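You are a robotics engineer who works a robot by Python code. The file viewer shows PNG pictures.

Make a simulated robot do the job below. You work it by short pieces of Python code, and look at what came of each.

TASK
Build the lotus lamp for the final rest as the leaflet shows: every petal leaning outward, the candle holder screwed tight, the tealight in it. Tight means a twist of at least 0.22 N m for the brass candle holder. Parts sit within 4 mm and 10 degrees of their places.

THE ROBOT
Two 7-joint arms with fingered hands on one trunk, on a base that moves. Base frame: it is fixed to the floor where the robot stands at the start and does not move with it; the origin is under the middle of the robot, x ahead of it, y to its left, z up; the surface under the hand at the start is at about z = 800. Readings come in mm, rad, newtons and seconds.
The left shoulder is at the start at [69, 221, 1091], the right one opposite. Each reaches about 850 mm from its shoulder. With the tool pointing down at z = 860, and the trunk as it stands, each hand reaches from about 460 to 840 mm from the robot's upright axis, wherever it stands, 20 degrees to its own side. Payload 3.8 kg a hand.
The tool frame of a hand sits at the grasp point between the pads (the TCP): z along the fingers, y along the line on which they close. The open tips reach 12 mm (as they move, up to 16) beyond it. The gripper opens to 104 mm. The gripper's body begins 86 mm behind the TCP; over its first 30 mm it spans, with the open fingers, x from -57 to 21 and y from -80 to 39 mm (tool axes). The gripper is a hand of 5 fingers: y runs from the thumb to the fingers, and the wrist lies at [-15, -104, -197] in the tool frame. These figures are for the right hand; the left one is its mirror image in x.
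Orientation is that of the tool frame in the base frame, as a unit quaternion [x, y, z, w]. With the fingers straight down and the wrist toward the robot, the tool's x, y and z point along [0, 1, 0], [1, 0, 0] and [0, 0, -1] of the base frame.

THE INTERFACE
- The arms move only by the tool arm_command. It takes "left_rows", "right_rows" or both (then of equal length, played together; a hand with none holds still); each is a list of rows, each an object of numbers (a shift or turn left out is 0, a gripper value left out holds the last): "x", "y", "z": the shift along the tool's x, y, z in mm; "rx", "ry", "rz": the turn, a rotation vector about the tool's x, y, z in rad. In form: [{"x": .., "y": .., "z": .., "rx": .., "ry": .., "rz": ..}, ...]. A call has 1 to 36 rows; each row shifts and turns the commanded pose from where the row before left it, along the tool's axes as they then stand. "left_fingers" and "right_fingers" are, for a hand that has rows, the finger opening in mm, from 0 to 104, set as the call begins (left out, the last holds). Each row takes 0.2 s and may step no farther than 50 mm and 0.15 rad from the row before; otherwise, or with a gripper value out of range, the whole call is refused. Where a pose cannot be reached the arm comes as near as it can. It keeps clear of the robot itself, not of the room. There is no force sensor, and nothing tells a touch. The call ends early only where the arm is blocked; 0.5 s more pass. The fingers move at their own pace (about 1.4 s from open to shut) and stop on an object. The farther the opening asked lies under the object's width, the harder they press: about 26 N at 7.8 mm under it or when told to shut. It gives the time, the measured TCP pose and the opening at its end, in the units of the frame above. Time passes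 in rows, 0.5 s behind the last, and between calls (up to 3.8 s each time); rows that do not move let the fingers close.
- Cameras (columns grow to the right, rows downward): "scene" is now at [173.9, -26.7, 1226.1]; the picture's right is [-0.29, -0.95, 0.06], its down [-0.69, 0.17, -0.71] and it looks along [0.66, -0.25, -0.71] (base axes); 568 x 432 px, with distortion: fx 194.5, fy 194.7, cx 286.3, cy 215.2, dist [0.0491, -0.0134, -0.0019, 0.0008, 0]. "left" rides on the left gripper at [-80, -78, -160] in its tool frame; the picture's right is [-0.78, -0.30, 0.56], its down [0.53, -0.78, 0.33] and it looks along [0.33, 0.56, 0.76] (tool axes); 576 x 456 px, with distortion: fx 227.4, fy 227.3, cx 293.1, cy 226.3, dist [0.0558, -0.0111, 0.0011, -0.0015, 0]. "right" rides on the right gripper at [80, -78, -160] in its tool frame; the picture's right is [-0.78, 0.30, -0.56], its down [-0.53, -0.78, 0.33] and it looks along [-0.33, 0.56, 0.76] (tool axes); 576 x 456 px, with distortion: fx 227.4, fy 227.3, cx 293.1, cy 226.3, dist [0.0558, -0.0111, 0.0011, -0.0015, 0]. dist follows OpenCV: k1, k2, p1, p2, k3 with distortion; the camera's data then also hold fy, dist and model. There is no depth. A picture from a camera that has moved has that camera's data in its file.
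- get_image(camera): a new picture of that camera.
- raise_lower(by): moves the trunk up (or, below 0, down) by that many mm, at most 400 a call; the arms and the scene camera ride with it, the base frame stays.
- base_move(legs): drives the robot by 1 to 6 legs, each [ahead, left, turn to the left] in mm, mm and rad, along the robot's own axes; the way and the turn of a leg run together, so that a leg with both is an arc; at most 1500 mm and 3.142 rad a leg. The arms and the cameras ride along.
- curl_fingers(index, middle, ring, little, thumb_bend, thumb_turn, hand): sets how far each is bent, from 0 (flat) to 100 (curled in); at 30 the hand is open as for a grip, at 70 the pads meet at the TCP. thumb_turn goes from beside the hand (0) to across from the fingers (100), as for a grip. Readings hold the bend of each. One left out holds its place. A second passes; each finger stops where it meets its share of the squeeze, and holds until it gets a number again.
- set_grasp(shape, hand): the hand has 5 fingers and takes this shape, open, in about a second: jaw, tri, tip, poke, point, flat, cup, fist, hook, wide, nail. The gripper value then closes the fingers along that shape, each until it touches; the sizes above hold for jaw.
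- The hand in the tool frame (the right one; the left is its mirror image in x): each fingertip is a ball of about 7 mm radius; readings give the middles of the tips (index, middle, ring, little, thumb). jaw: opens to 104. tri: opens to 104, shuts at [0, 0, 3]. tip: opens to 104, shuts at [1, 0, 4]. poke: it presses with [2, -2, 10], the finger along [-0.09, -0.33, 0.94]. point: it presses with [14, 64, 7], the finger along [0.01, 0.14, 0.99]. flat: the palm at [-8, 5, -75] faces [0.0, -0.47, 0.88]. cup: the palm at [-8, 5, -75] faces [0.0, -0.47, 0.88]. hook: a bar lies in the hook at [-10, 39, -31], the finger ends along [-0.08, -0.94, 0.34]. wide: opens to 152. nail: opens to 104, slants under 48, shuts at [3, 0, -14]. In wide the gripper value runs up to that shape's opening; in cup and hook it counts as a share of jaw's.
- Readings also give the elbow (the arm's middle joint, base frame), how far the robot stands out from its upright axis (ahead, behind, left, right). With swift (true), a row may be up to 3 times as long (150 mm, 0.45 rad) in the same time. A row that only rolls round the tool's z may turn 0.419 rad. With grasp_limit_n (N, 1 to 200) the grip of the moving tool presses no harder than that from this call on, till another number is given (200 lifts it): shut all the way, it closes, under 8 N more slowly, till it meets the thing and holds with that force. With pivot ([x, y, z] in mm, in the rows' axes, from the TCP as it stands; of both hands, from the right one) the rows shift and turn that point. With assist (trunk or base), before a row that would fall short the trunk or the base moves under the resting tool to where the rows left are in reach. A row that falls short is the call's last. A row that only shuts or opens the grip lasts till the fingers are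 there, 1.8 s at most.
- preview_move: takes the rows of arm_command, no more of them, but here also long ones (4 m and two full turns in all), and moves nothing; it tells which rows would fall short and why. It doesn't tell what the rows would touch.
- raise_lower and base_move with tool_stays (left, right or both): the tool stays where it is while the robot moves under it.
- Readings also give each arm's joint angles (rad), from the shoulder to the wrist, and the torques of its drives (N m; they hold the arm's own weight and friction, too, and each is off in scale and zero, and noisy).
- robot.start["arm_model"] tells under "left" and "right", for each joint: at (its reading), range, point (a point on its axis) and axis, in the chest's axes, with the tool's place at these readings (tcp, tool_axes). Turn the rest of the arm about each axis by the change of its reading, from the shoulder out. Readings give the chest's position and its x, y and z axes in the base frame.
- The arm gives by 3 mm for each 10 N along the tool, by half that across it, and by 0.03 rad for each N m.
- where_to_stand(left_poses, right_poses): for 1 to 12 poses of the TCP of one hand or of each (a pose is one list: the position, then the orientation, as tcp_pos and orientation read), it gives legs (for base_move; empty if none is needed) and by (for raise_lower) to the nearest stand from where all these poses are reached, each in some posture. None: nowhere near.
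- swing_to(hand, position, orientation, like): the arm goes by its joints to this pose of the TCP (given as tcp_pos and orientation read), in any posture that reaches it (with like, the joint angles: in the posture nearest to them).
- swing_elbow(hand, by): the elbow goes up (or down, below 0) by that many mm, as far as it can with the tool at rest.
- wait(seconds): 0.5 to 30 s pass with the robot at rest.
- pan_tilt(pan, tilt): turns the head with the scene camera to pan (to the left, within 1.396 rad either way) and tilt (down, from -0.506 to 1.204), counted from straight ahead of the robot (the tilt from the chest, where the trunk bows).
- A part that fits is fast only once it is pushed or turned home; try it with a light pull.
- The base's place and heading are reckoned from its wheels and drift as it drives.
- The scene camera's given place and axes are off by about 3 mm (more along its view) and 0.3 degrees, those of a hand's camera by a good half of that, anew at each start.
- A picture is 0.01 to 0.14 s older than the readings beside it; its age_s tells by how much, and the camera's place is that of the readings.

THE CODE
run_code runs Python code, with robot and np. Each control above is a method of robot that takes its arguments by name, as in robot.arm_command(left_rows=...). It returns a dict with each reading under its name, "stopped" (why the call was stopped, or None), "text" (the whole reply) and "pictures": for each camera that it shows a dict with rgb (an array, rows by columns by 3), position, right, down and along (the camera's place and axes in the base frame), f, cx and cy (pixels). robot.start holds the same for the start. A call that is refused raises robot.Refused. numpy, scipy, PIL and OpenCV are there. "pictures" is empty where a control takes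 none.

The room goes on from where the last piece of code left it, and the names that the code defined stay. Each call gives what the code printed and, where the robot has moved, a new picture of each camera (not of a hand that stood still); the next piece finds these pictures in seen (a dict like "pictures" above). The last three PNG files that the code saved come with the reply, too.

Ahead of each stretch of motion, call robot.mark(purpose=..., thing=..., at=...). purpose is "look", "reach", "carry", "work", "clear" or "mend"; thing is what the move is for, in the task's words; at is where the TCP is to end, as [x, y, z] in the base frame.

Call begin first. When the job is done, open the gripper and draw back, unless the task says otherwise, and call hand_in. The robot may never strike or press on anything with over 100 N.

Request:
begin()

```text
The code runs in /workdir/runs/start0.
clock: 0.0
left_tcp_pos: [475.4, 73.7, 1073.1]
left_orientation: [0.707, 0.707, 0.0, -0.001]
left_opening: 103.8
left_shape: jaw
left_bend: [30.0, 30.0, 30.0, 30.0, 30.0, 97.0]
left_fingertips: [[-6.6, 57.9, 3.2], [11.0, 58.7, 3.8], [28.4, 60.2, -0.3], [43.2, 56.7, -19.5], [0.5, -59.6, 1.7]]
left_joint angles: [1.67, 0.553, -0.89, 2.046, 1.068, -2.011, 1.155]
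left_joint torques: [14.18, 0.23, 5.66, -1.62, -0.68, 0.24, 0.11]
left_elbow: [330.8, 356.1, 1084.9]
right_tcp_pos: [408.0, -319.0, 1100.3]
right_orientation: [0.708, 0.707, 0.001, -0.001]
right_opening: 103.6
right_shape: jaw
right_bend: [30.0, 30.0, 30.0, 30.0, 30.0, 97.0]
right_fingertips: [[6.8, 57.3, 3.0], [-11.1, 59.5, 3.8], [-28.0, 58.5, 0.2], [-43.4, 57.2, -18.8], [0.3, -58.8, 1.5]]
right_joint angles: [0.796, 1.829, 0.037, 2.211, 1.766, -1.4, 0.639]
right_joint torques: [3.78, 8.63, 5.0, -4.86, -0.7, 0.8, 0.02]
right_elbow: [49.0, -501.6, 1172.4]
trunk travel left (down, up): [-175.0, 281.0]
robot x, y, heading: [-0.9, 0.4, -0.003]
stands out: [551.0, 316.0, 426.0, 579.0]
chest position: [30.2, -1.1, 1098.1]
chest axes: [[0.9785, 0.0, -0.2061], [0.0, 1.0, 0.0001], [0.2061, -0.0001, 0.9785]]
head pan, tilt: [-0.304, 0.588]
at 0 s; pictures: scene, right, left
```

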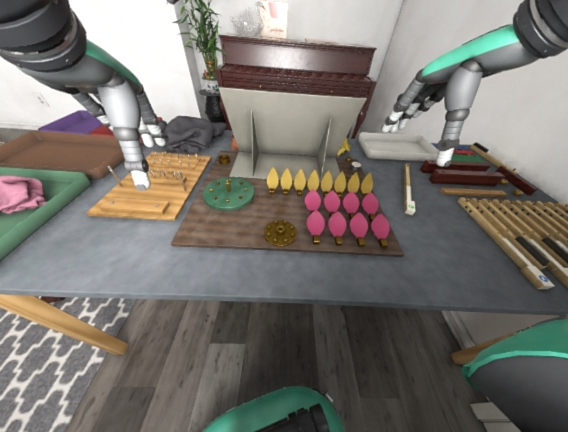

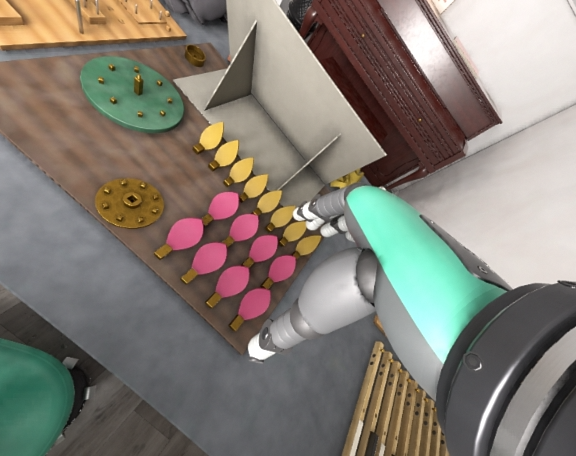

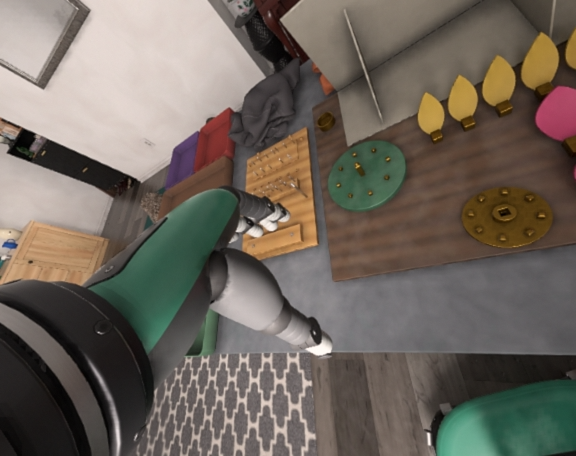

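```python
import cv2, json
from PIL import Image
print(robot.start.keys())
print(robot.start['text'][:3000])
print(json.dumps(robot.start['arm_model'], default=lambda o: o.tolist() if hasattr(o,'tolist') else str(o)))
P=robot.start['pictures']
for k,v in P.items():
    print(k,{a:b for a,b in v.items() if a!='rgb'})
def crop(p,box,s,name):
    im=Image.fromarray(p['rgb']).crop(box)
    im=im.resize((int(im.width*s),int(im.height*s)),Image.BICUBIC); im.save(name)
crop(P['scene'],(160,70,420,270),5,'a.png')
crop(P['right'],(60,0,400,360),3.5,'b.png')
crop(P['left'],(270,0,576,290),4,'c.png')
```

```text
dict_keys(['stopped', 'text', 'clock', 'left_tcp_pos', 'left_orientation', 'left_opening', 'left_shape', 'left_bend', 'left_fingertips', 'left_joint angles', 'left_joint torques', 'left_elbow', 'right_tcp_pos', 'right_orientation', 'right_opening', 'right_shape', 'right_bend', 'right_fingertips', 'right_joint angles', 'right_joint torques', 'right_elbow', 'trunk travel left (down, up)', 'robot x, y, heading', 'stands out', 'chest position', 'chest axes', 'head pan, tilt', 'pictures', 'arm_model'])
clock: 0.0
left_tcp_pos: [475.4, 73.7, 1073.1]
left_orientation: [0.707, 0.707, 0.0, -0.001]
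left_opening: 103.8
left_shape: jaw
left_bend: [30.0, 30.0, 30.0, 30.0, 30.0, 97.0]
left_fingertips: [[-6.6, 57.9, 3.2], [11.0, 58.7, 3.8], [28.4, 60.2, -0.3], [43.2, 56.7, -19.5], [0.5, -59.6, 1.7]]
left_joint angles: [1.67, 0.553, -0.89, 2.046, 1.068, -2.011, 1.155]
left_joint torques: [14.18, 0.23, 5.66, -1.62, -0.68, 0.24, 0.11]
left_elbow: [330.8, 356.1, 1084.9]
right_tcp_pos: [408.0, -319.0, 1100.3]
right_orientation: [0.708, 0.707, 0.001, -0.001]
right_opening: 103.6
right_shape: jaw
right_bend: [30.0, 30.0, 30.0, 30.0, 30.0, 97.0]
right_fingertips: [[6.8, 57.3, 3.0], [-11.1, 59.5, 3.8], [-28.0, 58.5, 0.2], [-43.4, 57.2, -18.8], [0.3, -58.8, 1.5]]
right_joint angles: [0.796, 1.829, 0.037, 2.211, 1.766, -1.4, 0.639]
right_joint torques: [3.78, 8.63, 5.0, -4.86, -0.7, 0.8, 0.02]
right_elbow: [49.0, -501.6, 1172.4]
trunk travel left (down, up): [-175.0, 281.0]
robot x, y, heading: [-0.9, 0.4, -0.003]
stands out: [551.0, 316.0, 426.0, 579.0]
chest position: [30.2, -1.1, 1098.1]
chest axes: [[0.9785, 0.0, -0.2061], [0.0, 1.0, 0.0001], [0.2061, -0.0001, 0.9785]]
head pan, tilt: [-0.304, 0.588]
{"left": {"at": [1.67028, 0.55309, -0.89047, 2.04483, 1.06779, -2.0101, 1.15611], "range": [[-1.15192, 2.96706], [-0.40143, 2.56563], [-2.56563, 2.56563], [0.03491, 2.51327], [-2.86234, 2.86234], [-2.00713, 2.00713], [-3.00197, 3.00197]], "point": [[39.7, 152.1, 0.2], [39.7, 221.2, 0.2], [113.9, 267.2, 7.6], [297.1, 355.0, 44.7], [315.6, 273.0, 114.1], [297.6, 88.2, 237.7], [339.0, 88.2, 201.6]], "axis": [[0.0, -1.0, 0.0001], [-0.0996, 0.0001, 0.995], [-0.8467, -0.5253, -0.0847], [0.4062, -0.5353, -0.7406], [0.0807, 0.8283, -0.5544], [-0.6017, -0.403, -0.6896], [-0.7535, 0.0, 0.6574]], "slides": [false, false, false, false, false, false, false], "tcp": [440.4, 73.2, 66.3], "tool_axes":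 [[0.0, 1.0, 0.0], [0.9785, 0.0, 0.2062], [0.2062, 0.0, -0.9785]]}, "right": {"at": [0.79639, 1.82945, 0.0363, 2.21168, 1.7661, -1.40028, 0.63897], "range": [[-1.15192, 2.96706], [-0.40143, 2.56563], [-2.56563, 2.56563], [0.03491, 2.51327], [-2.86234, 2.86234], [-2.00713, 2.00713], [-3.00197, 3.00197]], "point": [[39.7, -152.0, 0.2], [39.7, -221.0, 0.2], [23.7, -305.7, 15.9], [6.2, -503.1, 74.3], [81.9, -464.4, 142.6], [226.7, -333.8, 250.9], [268.1, -333.8, 214.7]], "axis": [[0.0, -1.0, 0.0001], [-0.6991, 0.0, -0.715], [-0.1829, -0.9667, 0.1789], [-0.7162, 0.2557, 0.6494], [0.6492, 0.5855, 0.4855], [0.3902, -0.8043, 0.4482], [0.7536, -0.0006, -0.6573]], "slides": [false, false, false, false, false, false, false], "tcp": [369.6, -318.8, 79.4], "tool_axes": [[0.0023, 1.0, 0.0016], [0.9785, -0.0025, 0.2063], [0.2063, 0.0011, -0.9785]]}}
scene {'position': array([ 173.9,  -26.7, 1226.1]), 'right': array([-0.2932, -0.9541,  0.0617]), 'down': array([-0.689 ,  0.1661, -0.7054]), 'along': array([ 0.6628, -0.2494, -0.7061]), 'f': 194.5, 'cx': 286.3, 'cy': 215.2, 'fy': 194.7, 'dist': array([ 0.0491, -0.0134, -0.0019,  0.0008,  0.    ]), 'model': 'radial', 'age_s': 0.036}
right {'position': array([ 330.8, -237.7, 1259.9]), 'right': array([ 0.2949, -0.777 ,  0.5562]), 'down': array([-0.7773, -0.5336, -0.3333]), 'along': array([ 0.5558, -0.3341, -0.7613]), 'f': 227.4, 'cx': 293.1, 'cy': 226.3, 'fy': 227.3, 'dist': array([ 0.0558, -0.0111,  0.0011, -0.0015,  0.    ]), 'model': 'radial', 'age_s': 0.051}
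left {'position': array([ 397.8,   -7.9, 1232.3]), 'right': array([-0.2958, -0.7759, -0.5573]), 'down': array([-0.7766,  0.5349, -0.3326]), 'along': array([ 0.5562,  0.3344, -0.7607]), 'f': 227.4, 'cx': 293.1, 'cy': 226.3, 'fy': 227.3, 'dist': array([ 0.0558, -0.0111,  0.0011, -0.0015,  0.    ]), 'model': 'radial', 'age_s': 0.025}
at 0 s; pictures: a.png, b.png, c.png
```

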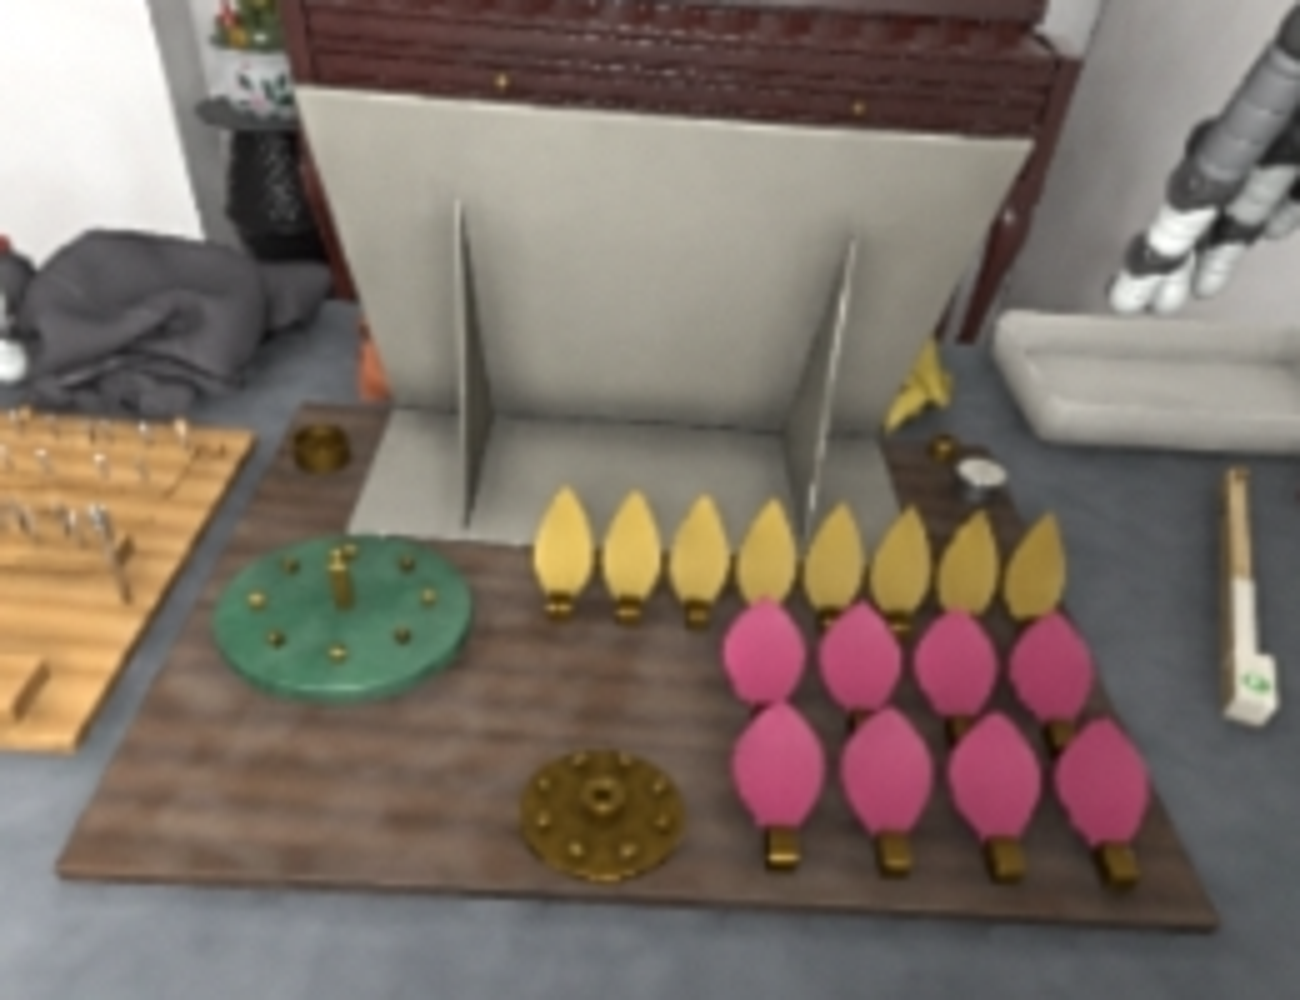

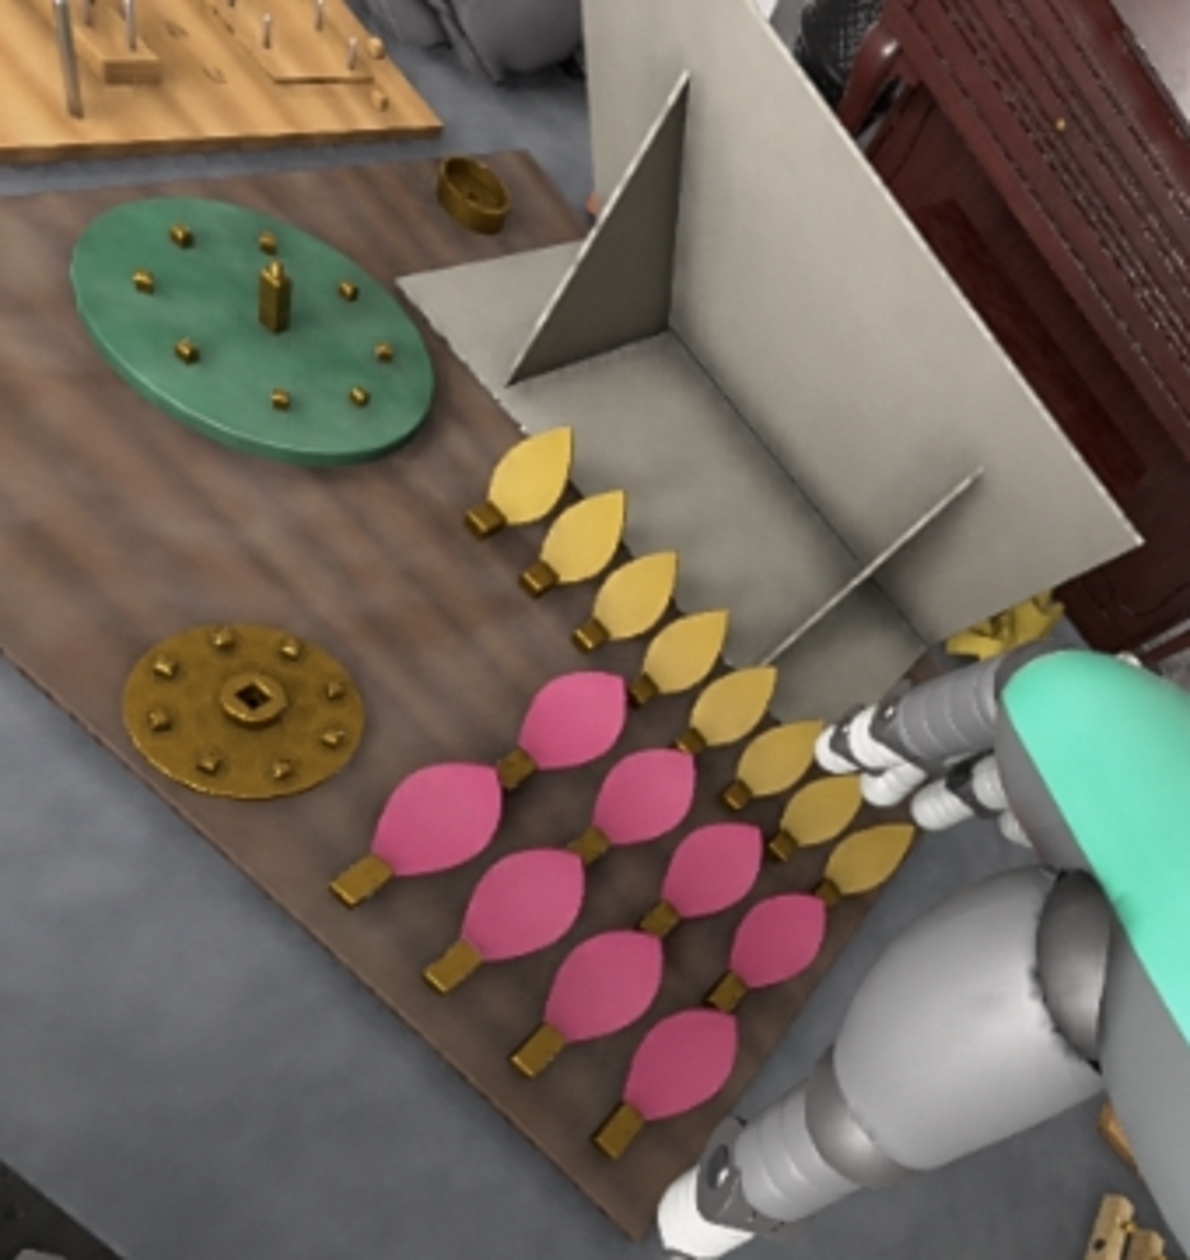

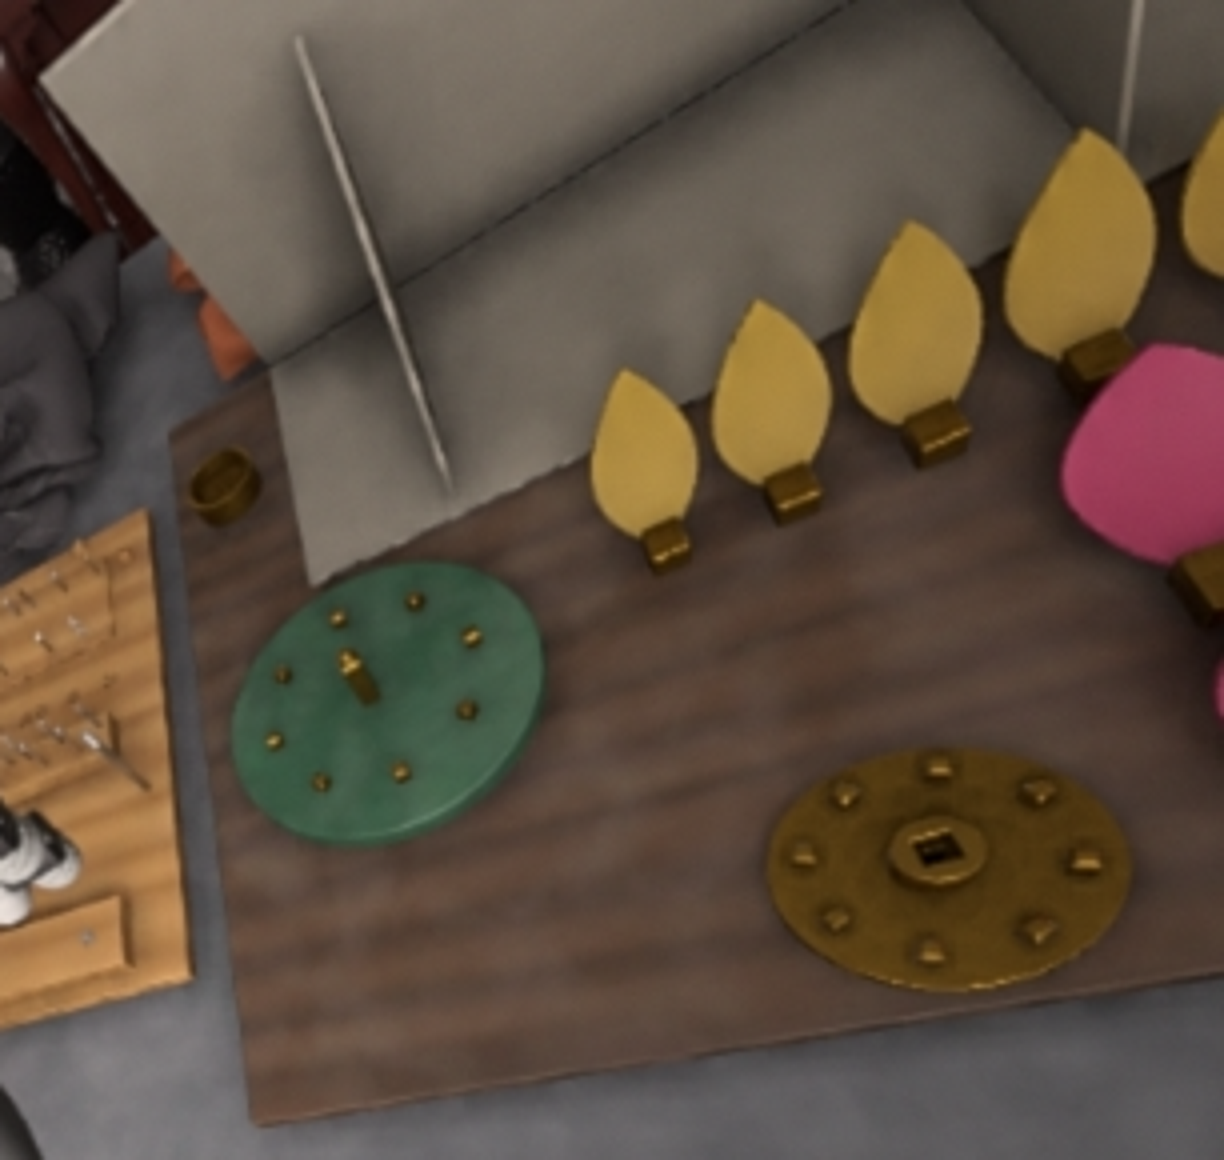

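```python
from scipy.spatial.transform import Rotation as Rot
def Kd(p): return np.array([[p['f'],0,p['cx']],[0,p.get('fy',p['f']),p['cy']],[0,0,1.]]), np.array(p['dist'],float)
def Rc(p): 
    M=np.array([p['right'],p['down'],p['along']],float).T
    U,S,V=np.linalg.svd(M); return U@V
def ray(p,u,v):
    K,d=Kd(p); x=cv2.undistortPointsIter(np.array([[[u,v]]],float),K,d,None,None,(3,50,1e-9))[0,0]
    r=Rc(p)@np.array([x[0],x[1],1]); return r/np.linalg.norm(r)
def onz(p,u,v,z):
    r=ray(p,u,v); o=np.array(p['position']); return o+r*(z-o[2])/r[2]
def proj(p,X):
    X=np.asarray(X,float); sh=X.shape[:-1]
    c=(X.reshape(-1,3)-p['position'])@Rc(p)
    x=c[:,0]/c[:,2]; y=c[:,1]/c[:,2]; r2=x*x+y*y
    k1,k2,p1,p2,k3=p['dist']; g=1+k1*r2+k2*r2*r2+k3*r2**3
    xd=x*g+2*p1*x*y+p2*(r2+2*x*x); yd=y*g+p1*(r2+2*y*y)+2*p2*x*y
    uv=np.stack([p['f']*xd+p['cx'],p['fy']*yd+p['cy']],1)
    uv[(c[:,2]<=1)|(r2>4.0)]=-1e4
    return uv.reshape(*sh,2)
def tri(obs):
    A=np.zeros((3,3)); b=np.zeros(3)
    for p,u,v in obs:
        r=ray(p,u,v); M=np.eye(3)-np.outer(r,r); A+=M; b+=M@p['position']
    X=np.linalg.solve(A,b)
    return X.round(1),[np.round(proj(p,X)-[u,v],1).tolist() for p,u,v in obs]
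def c2p(box,s,x,y): return (box[0]+(x+.5)/s-.5, box[1]+(y+.5)/s-.5)
S=lambda x,y:(P['scene'],)+c2p((160,70),5,x,y)
R_=lambda x,y:(P['right'],)+c2p((60,0),3.5,x,y)
L_=lambda x,y:(P['left'],)+c2p((270,0),4,x,y)
for n,o in dict(topL=[S(298,88),L_(42,78)],topR=[S(1033,142),R_(1143,541)],footL=[S(348,533),R_(398,279),L_(312,586)],
  botL=[S(390,408),L_(271,365)],botR=[S(882,434),R_(930,645)],ribLtop=[S(459,200),R_(687,72),L_(299,38)],ribLbot=[S(466,527),R_(508,384),L_(451,492)],
  boardNL=[S(57,870),L_(254,1122)],boardFL=[S(302,404),R_(527,150),L_(168,436)],boardNR=[S(1217,920),R_(640,1236)],
  post=[S(338,553),R_(275,264),L_(347,655)],disc=[S(603,795),R_(253,696),L_(937,849)],
  ytip1=[S(567,485),R_(571,427),L_(625,369)],ytip2=[S(636,489),R_(623,490),L_(758,298)],holder=[S(320,440),R_(474,187),L_(224,478)]).items():
    print(n,*tri(o))
def ortho(p,x0,x1,y0,y1,z,s):
    xs=np.arange(x1,x0,-1/s); ys=np.arange(y1,y0,-1/s)
    X,Y=np.meshgrid(xs,ys,indexing='ij'); uv=proj(p,np.stack([X,Y,np.full_like(X,z)],-1)).astype(np.float32)
    return cv2.remap(p['rgb'],uv[...,0],uv[...,1],cv2.INTER_CUBIC)
Image.fromarray(ortho(P['scene'],200,1300,-900,700,800,0.8)).save('a.png')
Image.fromarray(P['scene']['rgb']).resize((568*3,432*3),Image.BICUBIC).save('b.png')
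```

```text
topL [ 883.1  -45.7 1063.8] [[-0.3, 0.2], [0.3, -0.8]]
topR [ 721.  -444.3 1074.2] [[-0.5, -0.8], [-0.4, 1.5]]
footL [805.6 -28.1 812.9] [[-0.6, -0.8], [0.3, 1.4], [0.2, 0.3]]
botL [1013.7  -87.6  797. ] [[0.6, -0.3], [-0.7, 1.1]]
botR [ 848.8 -481.8  822.6] [[-0.6, -0.7], [-0.1, 1.3]]
ribLtop [ 842.4 -129.3 1018.8] [[-0.7, -1.1], [0.1, 1.8], [0.7, 0.6]]
ribLbot [ 794.3 -111.7  814. ] [[-0.6, -0.6], [0.7, 0.5], [0.6, 1.0]]
boardNL [546.9 142.3 797.6] [[-0.1, 0.0], [0.1, -0.1]]
boardFL [1013.7   -9.5  809.3] [[-0.6, -0.8], [0.2, 1.3], [0.4, 0.3]]
boardNR [ 359.4 -432.4  805.8] [[-0.1, -0.1], [0.0, 0.2]]
post [697.3 -19.7 870.9] [[-0.7, -0.8], [0.9, 1.2], [0.5, 0.9]]
disc [ 505.9 -135.6  827.1] [[-0.5, -0.7], [1.6, 0.4], [0.7, 2.0]]
ytip1 [ 723.5 -170.   884.7] [[-0.6, -0.7], [0.4, 1.0], [0.4, 0.8]]
ytip2 [ 708.9 -212.9  885.4] [[-0.6, -0.7], [0.6, 0.7], [0.5, 1.3]]
holder [904.1 -21.2 833.9] [[-0.2, -0.8], [0.5, 0.8], [0.1, 1.2]]
at 0 s; pictures: a.png, b.png
```

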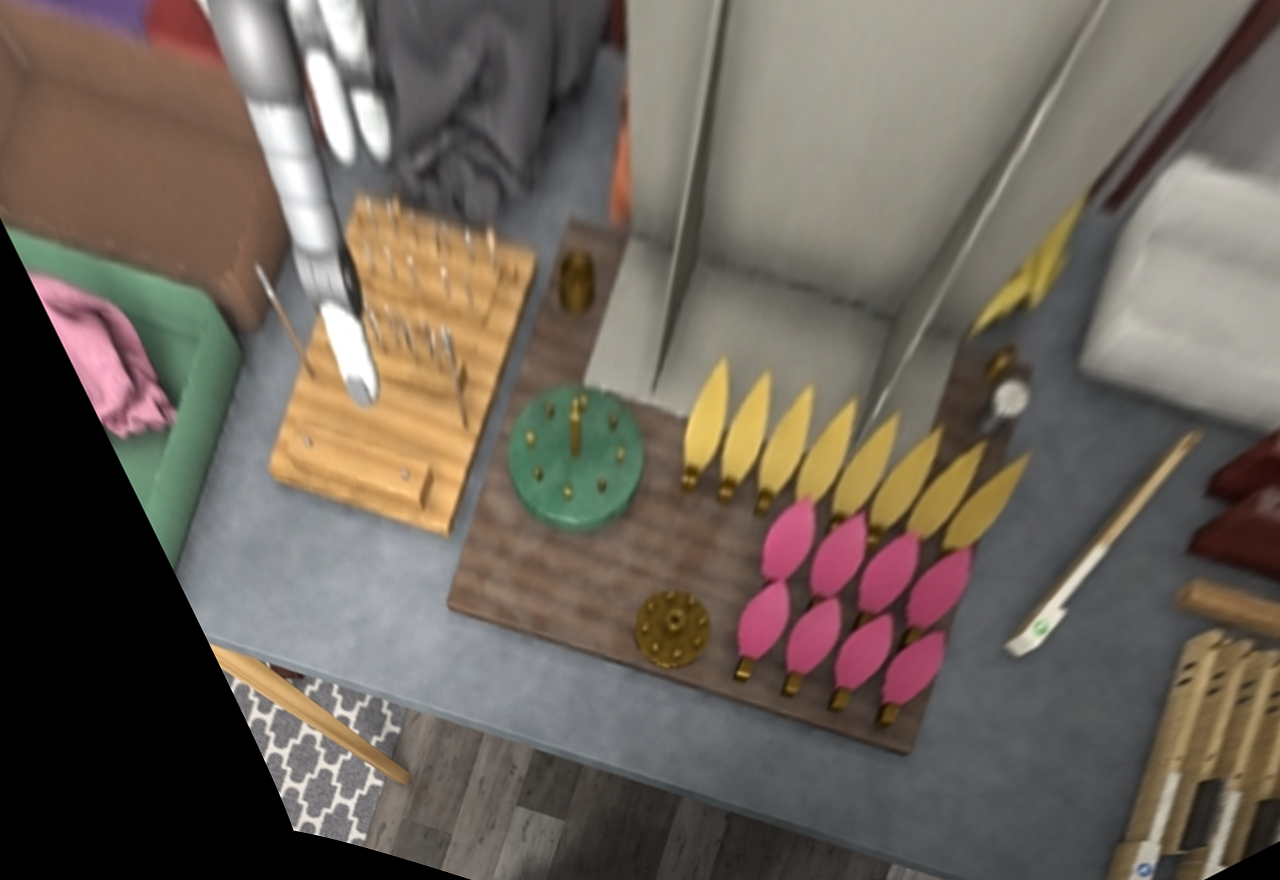

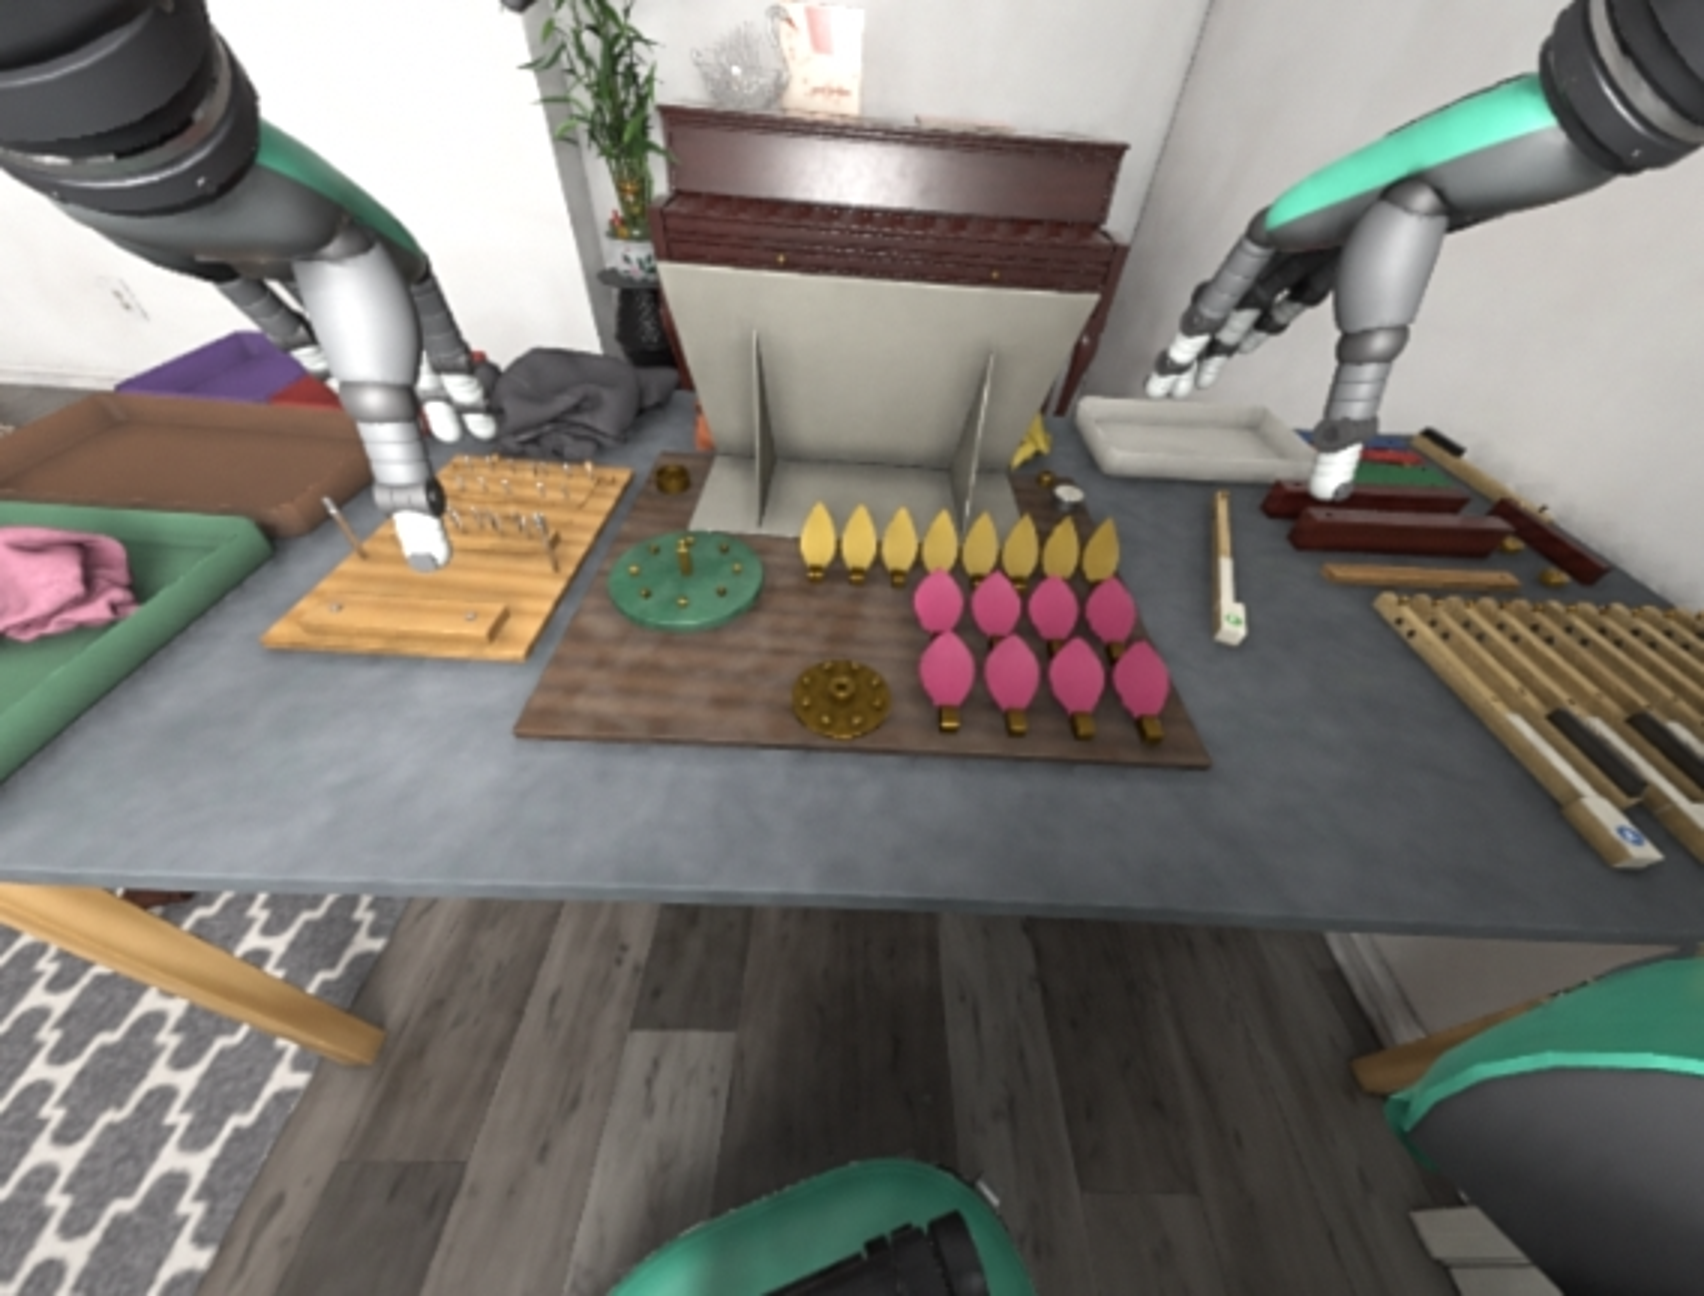

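```python
import inspect
print([m for m in dir(robot) if not m.startswith('_')])
AM=robot.start['arm_model']
def fk_chest(h,q):
    m=AM[h]; Rm=np.eye(3); t=np.zeros(3); pts=[]
    for i in range(7):
        a=np.array(m['axis'][i]); a=a/np.linalg.norm(a); p=np.array(m['point'][i])
        pts.append(Rm@p+t)
        Ri=Rot.from_rotvec(a*(q[i]-m['at'][i])).as_matrix()
        t=Rm@(p-Ri@p)+t; Rm=Rm@Ri
    return Rm@np.array(m['tcp'])+t, Rm@np.array(m['tool_axes']).T, np.array(pts)
def fk(h,q,cp,ca):
    p,Rm,pts=fk_chest(h,q); C=np.array(ca).T
    return C@p+cp, C@Rm, pts@C.T+cp
st=robot.start
for h in ['left','right']:
    p,Rm,pts=fk(h,st[h+'_joint angles'],np.array(st['chest position']),st['chest axes'])
    print(p.round(1),Rm.round(3),pts.round(0))
ims=[]
a=Image.fromarray(P['scene']['rgb']).crop((180,332,380,432)).resize((1000,500),Image.BICUBIC)
b=Image.fromarray(P['right']['rgb']).crop((0,300,140,456)).resize((500,557),Image.BICUBIC)
c=Image.fromarray(P['left']['rgb']).crop((410,340,576,456)).resize((500,349),Image.BICUBIC)
W=Image.new('RGB',(1000,1060)); W.paste(a,(0,0)); W.paste(b,(0,500)); W.paste(c,(500,500)); W.save('a.png')
Image.fromarray(P['left']['rgb']).resize((576*2,456*2),Image.BICUBIC).save('b.png')
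for n,(u,v) in dict(e1=(0,880/3),e2=(1700/3,945/3),far=(690/3,392/3),far2=(1070/3,412/3)).items(): print(n,onz(P['scene'],u,v,795).round())
for n,(u,v) in dict(legL=(375/3,1060/3),legR=(1365/3,1085/3),piano=(1058/3,414/3),wall=(300/3,400/3)).items(): print(n,onz(P['scene'],u,v,0).round())
```

```text
['Refused', 'start']
[ 474.4   72.1 1072.2] [[ 0.002  1.     0.   ]
 [ 1.    -0.002  0.001]
 [ 0.001  0.    -1.   ]] [[  69.  151. 1090.]
 [  69.  220. 1090.]
 [ 143.  266. 1082.]
 [ 330.  354. 1081.]
 [ 362.  272. 1145.]
 [ 370.   87. 1269.]
 [ 403.   87. 1226.]]
[ 408.4 -319.9 1099.8] [[ 0.003  1.     0.001]
 [ 1.    -0.003  0.002]
 [ 0.002  0.001 -1.   ]] [[  69. -153. 1090.]
 [  69. -222. 1090.]
 [  57. -307. 1109.]
 [  52. -504. 1169.]
 [ 140. -466. 1221.]
 [ 304. -335. 1297.]
 [ 337. -335. 1253.]]
e1 [501. 444. 795.]
e2 [ 137. -686.  795.]
far [1238.  -75.  795.]
far2 [1054. -721.  795.]
legL [593. 596.   0.]
legR [  87. -998.    0.]
piano [ 2667. -1926.     0.]
wall [3282. 1425.    0.]
at 0 s; pictures: a.png, b.png
```

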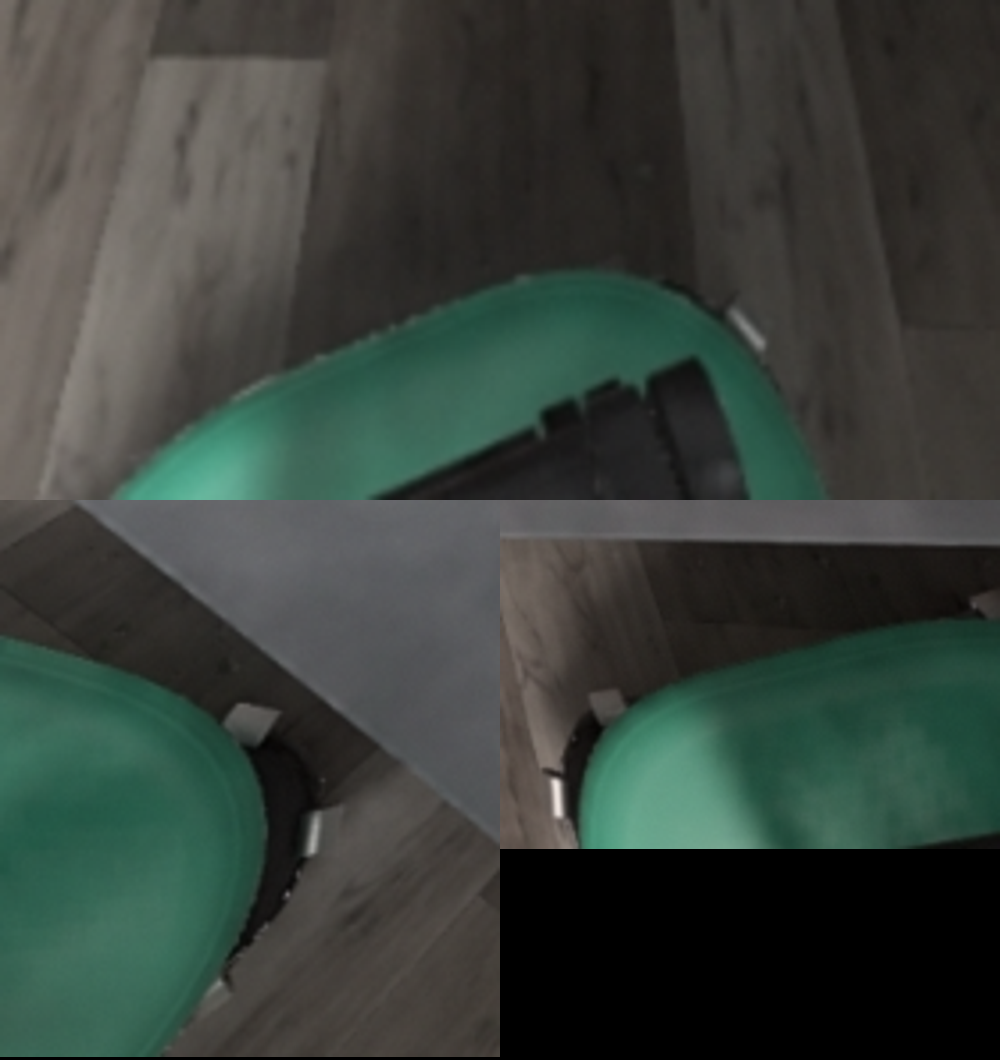

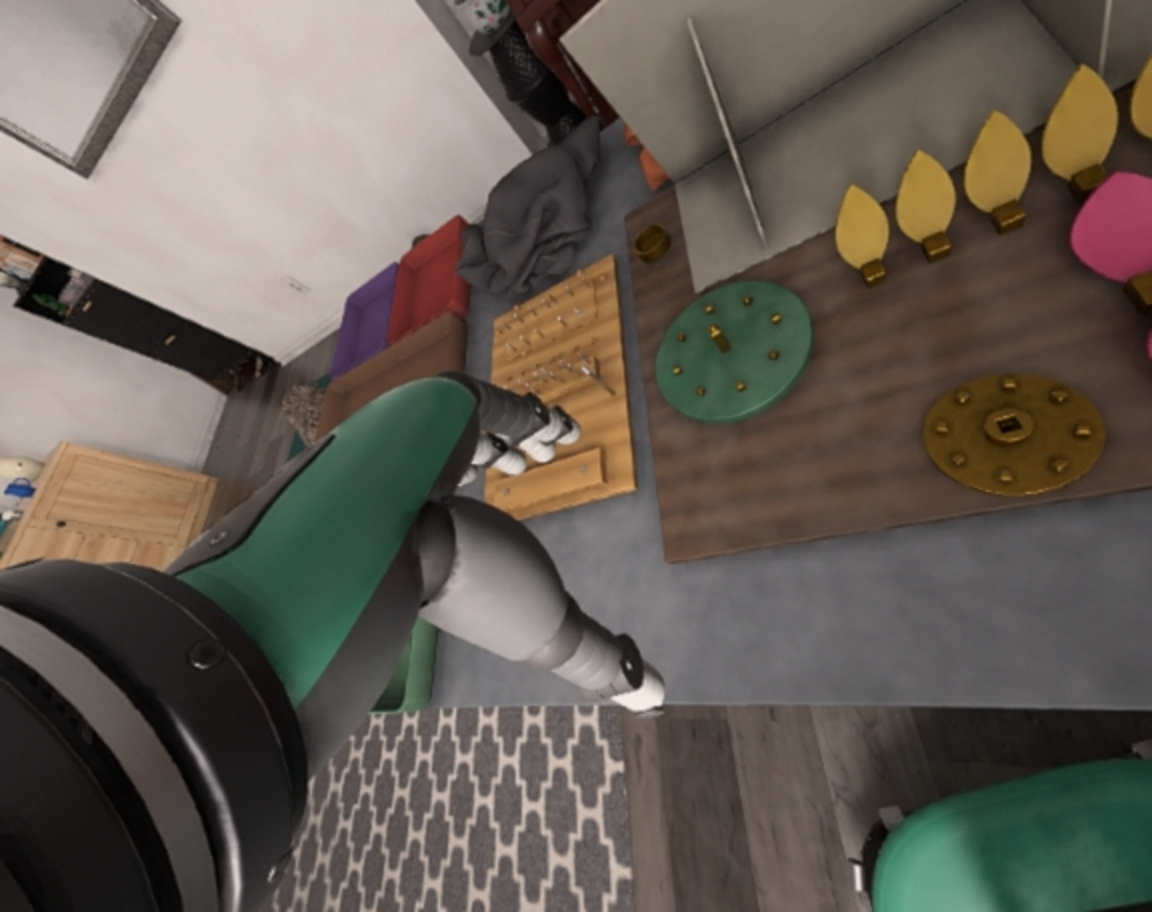

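```python
from scipy.optimize import minimize, least_squares
CAM={'right':(np.array([80,-78,-160.]),np.array([[-0.777,0.295,-0.556],[-0.533,-0.777,0.333],[-0.334,0.556,0.761]]).T),
     'left':(np.array([-80,-78,-160.]),np.array([[-0.777,-0.295,0.556],[0.533,-0.777,0.333],[0.334,0.556,0.761]]).T)}
def camof(h,p,Rm):
    c,Rr=CAM[h]; M=Rm@Rr; b=P[h]
    return dict(position=p+Rm@c,right=M[:,0],down=M[:,1],along=M[:,2],f=b['f'],fy=b['fy'],cx=b['cx'],cy=b['cy'],dist=b['dist'])
TL=np.array([881,-46,1068.]);TR=np.array([728,-448,1070.]);BL=np.array([990,-84,812.]);BR=BL+TR-TL
ln=np.cross(TR-TL,BL-TL); ln/=np.linalg.norm(ln); ln*=np.sign(ln[2]); print(ln)
gs,gt=np.meshgrid(np.linspace(0.03,.97,9),np.linspace(0.03,.97,7)); G=TL+gs.reshape(-1,1)*(TR-TL)+gt.reshape(-1,1)*(BL-TL)
mask=np.zeros((456,576),np.uint8)
cv2.fillPoly(mask,[np.array([[292,205],[350,183],[385,188],[500,287],[576,285],[576,456],[440,456],[440,380],[380,310],[330,330],[255,362],[245,345],[300,285],[345,250],[300,230]])],1)
free=1-mask; free[:3]=0;free[-3:]=0;free[:,:3]=0;free[:,-3:]=0
sd=cv2.distanceTransform(free,cv2.DIST_L2,5)-cv2.distanceTransform(1-free,cv2.DIST_L2,5)
from scipy.ndimage import map_coordinates
def Rz(a): return Rot.from_rotvec([0,0,a]).as_matrix()
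def dist_leaf(X):
    e1=(TR-TL);l1=np.linalg.norm(e1);e1=e1/l1;e2=(BL-TL);l2=np.linalg.norm(e2);e2=e2/l2
    d=X-TL; s=np.clip(d@e1,0,l1);t=np.clip(d@e2,0,l2)
    return np.linalg.norm(d-s[:,None]*e1-t[:,None]*e2,axis=1)
def body(h,p,Rm,pts):
    sx=1 if h=='right' else -1
    seg=lambda a,b,n:a+(b-a)*np.linspace(0,1,n)[:,None]
    X=np.vstack([seg(pts[3],pts[5],8),p+np.array([[-15*sx,-104,-197],[-15*sx,-70,-150],[-15*sx,-30,-100],[80*sx,-78,-160],[0,-60,0],[0,60,0],[-43*sx,57,-19],[0,-55,-50],[-15*sx,40,-60]])@Rm.T])
    r=np.array([55]*8+[55,50,50,35,12,12,12,20,35]); return X,r
cp0=np.array([30.2,0,1098.1]); ca0=np.array(st['chest axes'])
def view(q,base,dz,h='right'):
    B=Rz(base[2]); cp=B@cp0+[base[0],base[1],dz]; ca=ca0@B.T
    p,Rm,pts=fk(h,q,cp,ca); c=camof(h,p,Rm); uv=proj(c,G)
    u=np.clip(uv[:,0],0,575);v=np.clip(uv[:,1],0,455)
    s=map_coordinates(sd,[v,u],order=1)-np.hypot(u-uv[:,0],v-uv[:,1])
    vis=1/(1+np.exp(-np.clip(s/12,-30,30)))
    d=c['position']-G; D=np.linalg.norm(d,axis=1); res=np.clip((d@ln)/D,0,1)/D*227
    X,r=body(h,p,Rm,pts); cl=(dist_leaf(X)-r)
    return vis,res,cl,p,Rm,c,s
rng=np.random.default_rng(0); lim=np.array(AM['right']['range'])
def solve_view(base,dz,n=14):
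    best=[]
    for k in range(n):
        q0=np.array([1.9,0.3,0,0.3,0,0,0])+rng.normal(0,1,7)*[.2,.2,1.2,.1,1.5,1.2,1.5]
        q0=np.clip(q0,lim[:,0]+.1,lim[:,1]-.1)
        def f(q):
            vis,res,cl,p,Rm,c,s=view(q,base,dz)
            return -np.mean(vis*np.sqrt(res+1e-4))+1e-3*np.sum(np.minimum(cl-35,0)**2)-2e-4*np.mean(np.clip(s,-1500,0))-1e-4*((c['position']-TL)@ln)
        r=minimize(f,q0,bounds=[(a+.12,b-.12) for a,b in lim],method='L-BFGS-B',options=dict(maxiter=60))
        best.append((r.fun,r.x))
    best.sort(key=lambda t:t[0]); return best
import time;t0=time.time()
out={}
for d,dz in [(120,100),(200,100),(200,220)]:
    base=[d*.9505,-d*.3107,0]; b=solve_view(base,dz,8); out[d,dz]=b
    for fv,q in b[:2]:
        vis,res,cl,p,Rm,c,s=view(q,base,dz)
        print(d,dz,round(fv,3),q.round(2),'vis',vis.mean().round(2),'res',res.min().round(2),np.median(res).round(2),'cl',cl.min().round(),'cam',c['position'].round(),p.round())
print(time.time()-t0)
```

```text
[ 0.85271546 -0.32249648  0.41094083]
120 100 -0.517 [ 2.01  0.05  0.82  0.15 -0.8  -1.89  1.71] vis 0.97 res 0.13 0.25 cl 35.0 cam [ 869. -350. 1325.] [ 807. -284. 1152.]
120 100 -0.508 [ 1.97  0.51 -1.16  0.16  1.3  -1.81  1.26] vis 0.97 res 0.11 0.23 cl 35.0 cam [ 833. -509. 1278.] [ 765. -442. 1108.]
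200 100 -0.609 [ 2.21 -0.03  2.45  0.42  0.92  1.89 -1.36] vis 0.97 res 0.18 0.35 cl 34.0 cam [ 933. -372. 1282.] [ 848. -261. 1146.]
200 100 -0.579 [ 1.9   0.14  0.75  0.15 -0.2  -1.89  1.53] vis 0.88 res 0.21 0.39 cl 35.0 cam [ 956. -383. 1259.] [ 879. -257. 1132.]
200 220 -0.602 [ 1.77  0.17  1.29  0.15 -1.21 -1.89  1.18] vis 0.92 res 0.19 0.39 cl 35.0 cam [ 944. -416. 1256.] [ 823. -365. 1113.]
200 220 -0.597 [ 1.75  0.24  1.21  0.18  2.04  1.89 -2.04] vis 0.93 res 0.18 0.35 cl 35.0 cam [ 932. -461. 1251.] [ 814. -401. 1107.]
7.046776294708252
at 0 s; pictures: none, as the robot has not moved
```

```python
def pose(p,Rm): return [float(x) for x in p]+[float(x) for x in Rot.from_matrix(Rm).as_quat()]
fw=np.array([.9505,-.3107,0]); lf=np.array([.3107,.9505,0])
q=out[200,100][1][1]
vis,res,cl,p,Rm,c,s=view(q,[190,-62,0],100)
for ex in [-100,-50,0,40,80,120,200,400]:
    try:
        r=robot.where_to_stand(right_poses=[pose(p+ex*fw,Rm)])
        print(ex,r['text'])
    except robot.Refused as e: print(ex,'ref',e)
Rd=np.array([[0,1,0],[1,0,0],[0,0,-1.]])
for x in [800,900,1000,1050,1100,1200]:
    r=robot.where_to_stand(right_poses=[pose(x*fw+[0,0,900]-200*lf,Rz(-.316)@Rd)]); print(x,r['text'])
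```

```text
-100 legs: [[150.0, -150.0, 0.0], [0.0, 0.0, 0.524]]
by: 0.0
-50 legs: [[150.0, -150.0, 0.0], [0.0, 0.0, 1.047]]
by: 0.0
0 legs: [[150.0, -150.0, 0.0], [0.0, 0.0, 1.047]]
by: 0.0
40 legs: None
by: None
80 legs: None
by: None
120 legs: None
by: None
200 legs: None
by: None
400 legs: None
by: None
800 legs: [[75.0, 0.0, 0.0]]
by: 0.0
900 legs: [[150.0, -75.0, 0.0]]
by: 0.0
1000 legs: [[150.0, -150.0, 0.0], [0.0, 0.0, 0.524]]
by: 0.0
1050 legs: [[150.0, -150.0, 0.0], [0.0, 0.0, 0.524]]
by: 0.0
1100 legs: [[75.0, -375.0, 0.0], [0.0, 0.0, 1.047]]
by: 0.0
1200 legs: None
by: None
at 0 s; pictures: scene
```

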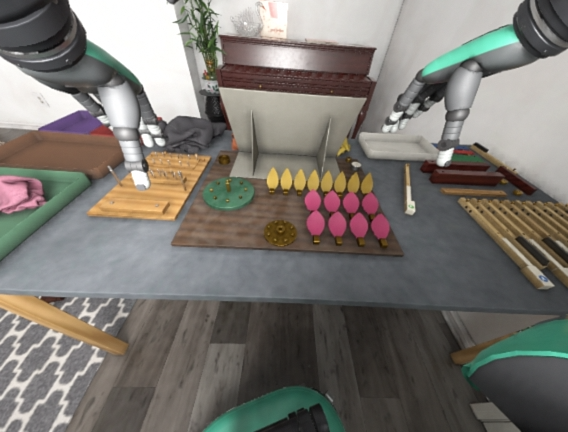

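```python
def solve_view2(th,dz,d=185,n=10,b0=None):
    best=[]
    for k in range(n):
        # arm pointing along fw
        ang=th+.316
        q0=np.array([1.8,ang-0.1,0,0.3,0,0,0])+rng.normal(0,1,7)*[.2,.1,1.2,.1,1.5,1.2,1.5]
        q0=np.clip(q0,lim[:,0]+.15,lim[:,1]-.15); x0=np.r_[q0,0]
        def f(x):
            bb=d*fw+x[7]*200*lf
            vis,res,cl,p,Rm,c,s=view(x[:7],[bb[0],bb[1],th],dz)
            return -np.mean(vis*np.sqrt(res+1e-4))+1e-3*np.sum(np.minimum(cl-35,0)**2)-2e-4*np.mean(np.clip(s,-1500,0))-1e-4*((c['position']-TL)@ln)
        r=minimize(f,x0,bounds=[(a+.1,b-.1) for a,b in lim]+[(-1,1)],method='L-BFGS-B',options=dict(maxiter=120))
        best.append((r.fun,r.x))
    best.sort(key=lambda t:t[0]); return best
t0=time.time()
for th,dz in [(0,100),(0.35,100),(0.7,0),(0.7,100),(0.7,180),(1.0,100)]:
    b=solve_view2(th,dz); out[th,dz]=b
    for fv,x in b[:3]:
        bb=185*fw+x[7]*200*lf
        vis,res,cl,p,Rm,c,s=view(x[:7],[bb[0],bb[1],th],dz)
        print(th,dz,round(fv,3),x.round(2),'vis',vis.mean().round(2),'res',res.min().round(2),np.median(res).round(2),'cl',cl.min().round(),'cam',c['position'].round(),p.round())
print(time.time()-t0)
```

```text
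0 100 -0.572 [ 1.96  0.44 -1.58  0.35 -1.28  1.91 -1.58 -0.57] vis 0.96 res 0.14 0.29 cl 35.0 cam [ 888. -527. 1239.] [ 785. -446. 1095.]
0 100 -0.545 [ 2.1   0.35 -2.47  0.56 -2.76 -1.61  1.04 -0.93] vis 0.94 res 0.13 0.28 cl 35.0 cam [ 869. -485. 1258.] [ 765. -337. 1186.]
0 100 -0.482 [ 1.8   0.25  1.24  0.25 -0.68 -1.56 -0.62  0.01] vis 0.9 res 0.1 0.24 cl 35.0 cam [ 817. -399. 1225.] [ 862. -397. 1035.]
0.35 100 -0.621 [ 1.87  0.45 -0.19  0.13 -2.37  1.91 -1.32 -0.64] vis 0.9 res 0.23 0.44 cl 35.0 cam [ 977. -402. 1231.] [ 886. -268. 1122.]
0.35 100 -0.617 [ 2.4   0.88 -2.46  0.74 -0.41  1.77 -1.49 -0.14] vis 0.93 res 0.21 0.38 cl 39.0 cam [ 959. -379. 1266.] [ 847. -260. 1159.]
0.35 100 -0.6 [ 1.87  0.94 -2.06  0.33  2.44 -1.8   1.14 -0.52] vis 0.92 res 0.17 0.38 cl 35.0 cam [ 933. -563. 1136.] [ 823. -462. 1009.]
0.7 0 -0.627 [ 2.22  1.09 -1.81  0.42 -0.67  1.9  -1.41 -0.99] vis 0.88 res 0.23 0.46 cl 34.0 cam [ 985. -437. 1197.] [ 872. -295. 1124.]
0.7 0 -0.616 [-0.91  2.    0.97  0.39  2.3  -1.91  1.22 -0.95] vis 0.84 res 0.23 0.52 cl 35.0 cam [ 981. -474. 1137.] [ 861. -395. 1005.]
0.7 0 -0.615 [ 1.95  1.2  -1.1   0.67  1.97 -1.91  2.13 -0.95] vis 0.88 res 0.22 0.45 cl 34.0 cam [ 971. -456. 1198.] [ 880. -303. 1118.]
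0.7 100 -0.633 [ 2.07  0.56  1.98  0.32  1.46  1.91 -1.33 -1.  ] vis 0.88 res 0.26 0.49 cl 37.0 cam [1002. -384. 1215.] [ 904. -254. 1107.]
0.7 100 -0.611 [ 1.84  0.99 -1.44  0.32 -1.45  1.91 -1.28 -0.49] vis 0.8 res 0.33 0.57 cl 35.0 cam [1034. -355. 1161.] [ 923. -264. 1029.]
0.7 100 -0.61 [ 1.59  1.13 -0.6   0.13  1.17 -1.91  0.91 -0.59] vis 0.82 res 0.24 0.54 cl 44.0 cam [ 990. -471. 1133.] [ 874. -396.  996.]
0.7 180 -0.68 [ 2.1   0.6   2.07  0.66  0.74  1.91 -2.01 -0.23] vis 0.93 res 0.29 0.5 cl 34.0 cam [1013. -332. 1207.] [ 859. -282. 1098.]
0.7 180 -0.656 [ 2.48  1.19 -2.45  1.07 -0.81  1.91 -0.28 -0.67] vis 0.98 res 0.19 0.39 cl 34.0 cam [ 922. -371. 1234.] [ 805. -260. 1123.]
0.7 180 -0.635 [ 2.18  1.01 -2.45  0.48 -0.51  1.91 -0.44 -0.75] vis 0.92 res 0.2 0.41 cl 41.0 cam [ 957. -447. 1224.] [ 881. -299. 1123.]
1.0 100 -0.577 [ 1.59  1.45 -0.66  0.35 -2.07  1.87 -2.62 -0.6 ] vis 0.78 res 0.27 0.48 cl 87.0 cam [1004. -340. 1220.] [ 917. -347. 1045.]
1.0 100 -0.574 [ 2.18  1.33  0.9   0.18 -1.02 -1.82  0.33 -0.5 ] vis 0.82 res 0.24 0.44 cl 110.0 cam [ 995. -403. 1243.] [ 923. -380. 1063.]
1.0 100 -0.573 [ 2.02  1.27  0.68  0.17 -0.96 -1.84  0.22 -0.01] vis 0.78 res 0.24 0.46 cl 88.0 cam [1031. -253. 1217.] [ 938. -296. 1051.]
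35.308300256729126
at 0 s; pictures: none, as the robot has not moved
```

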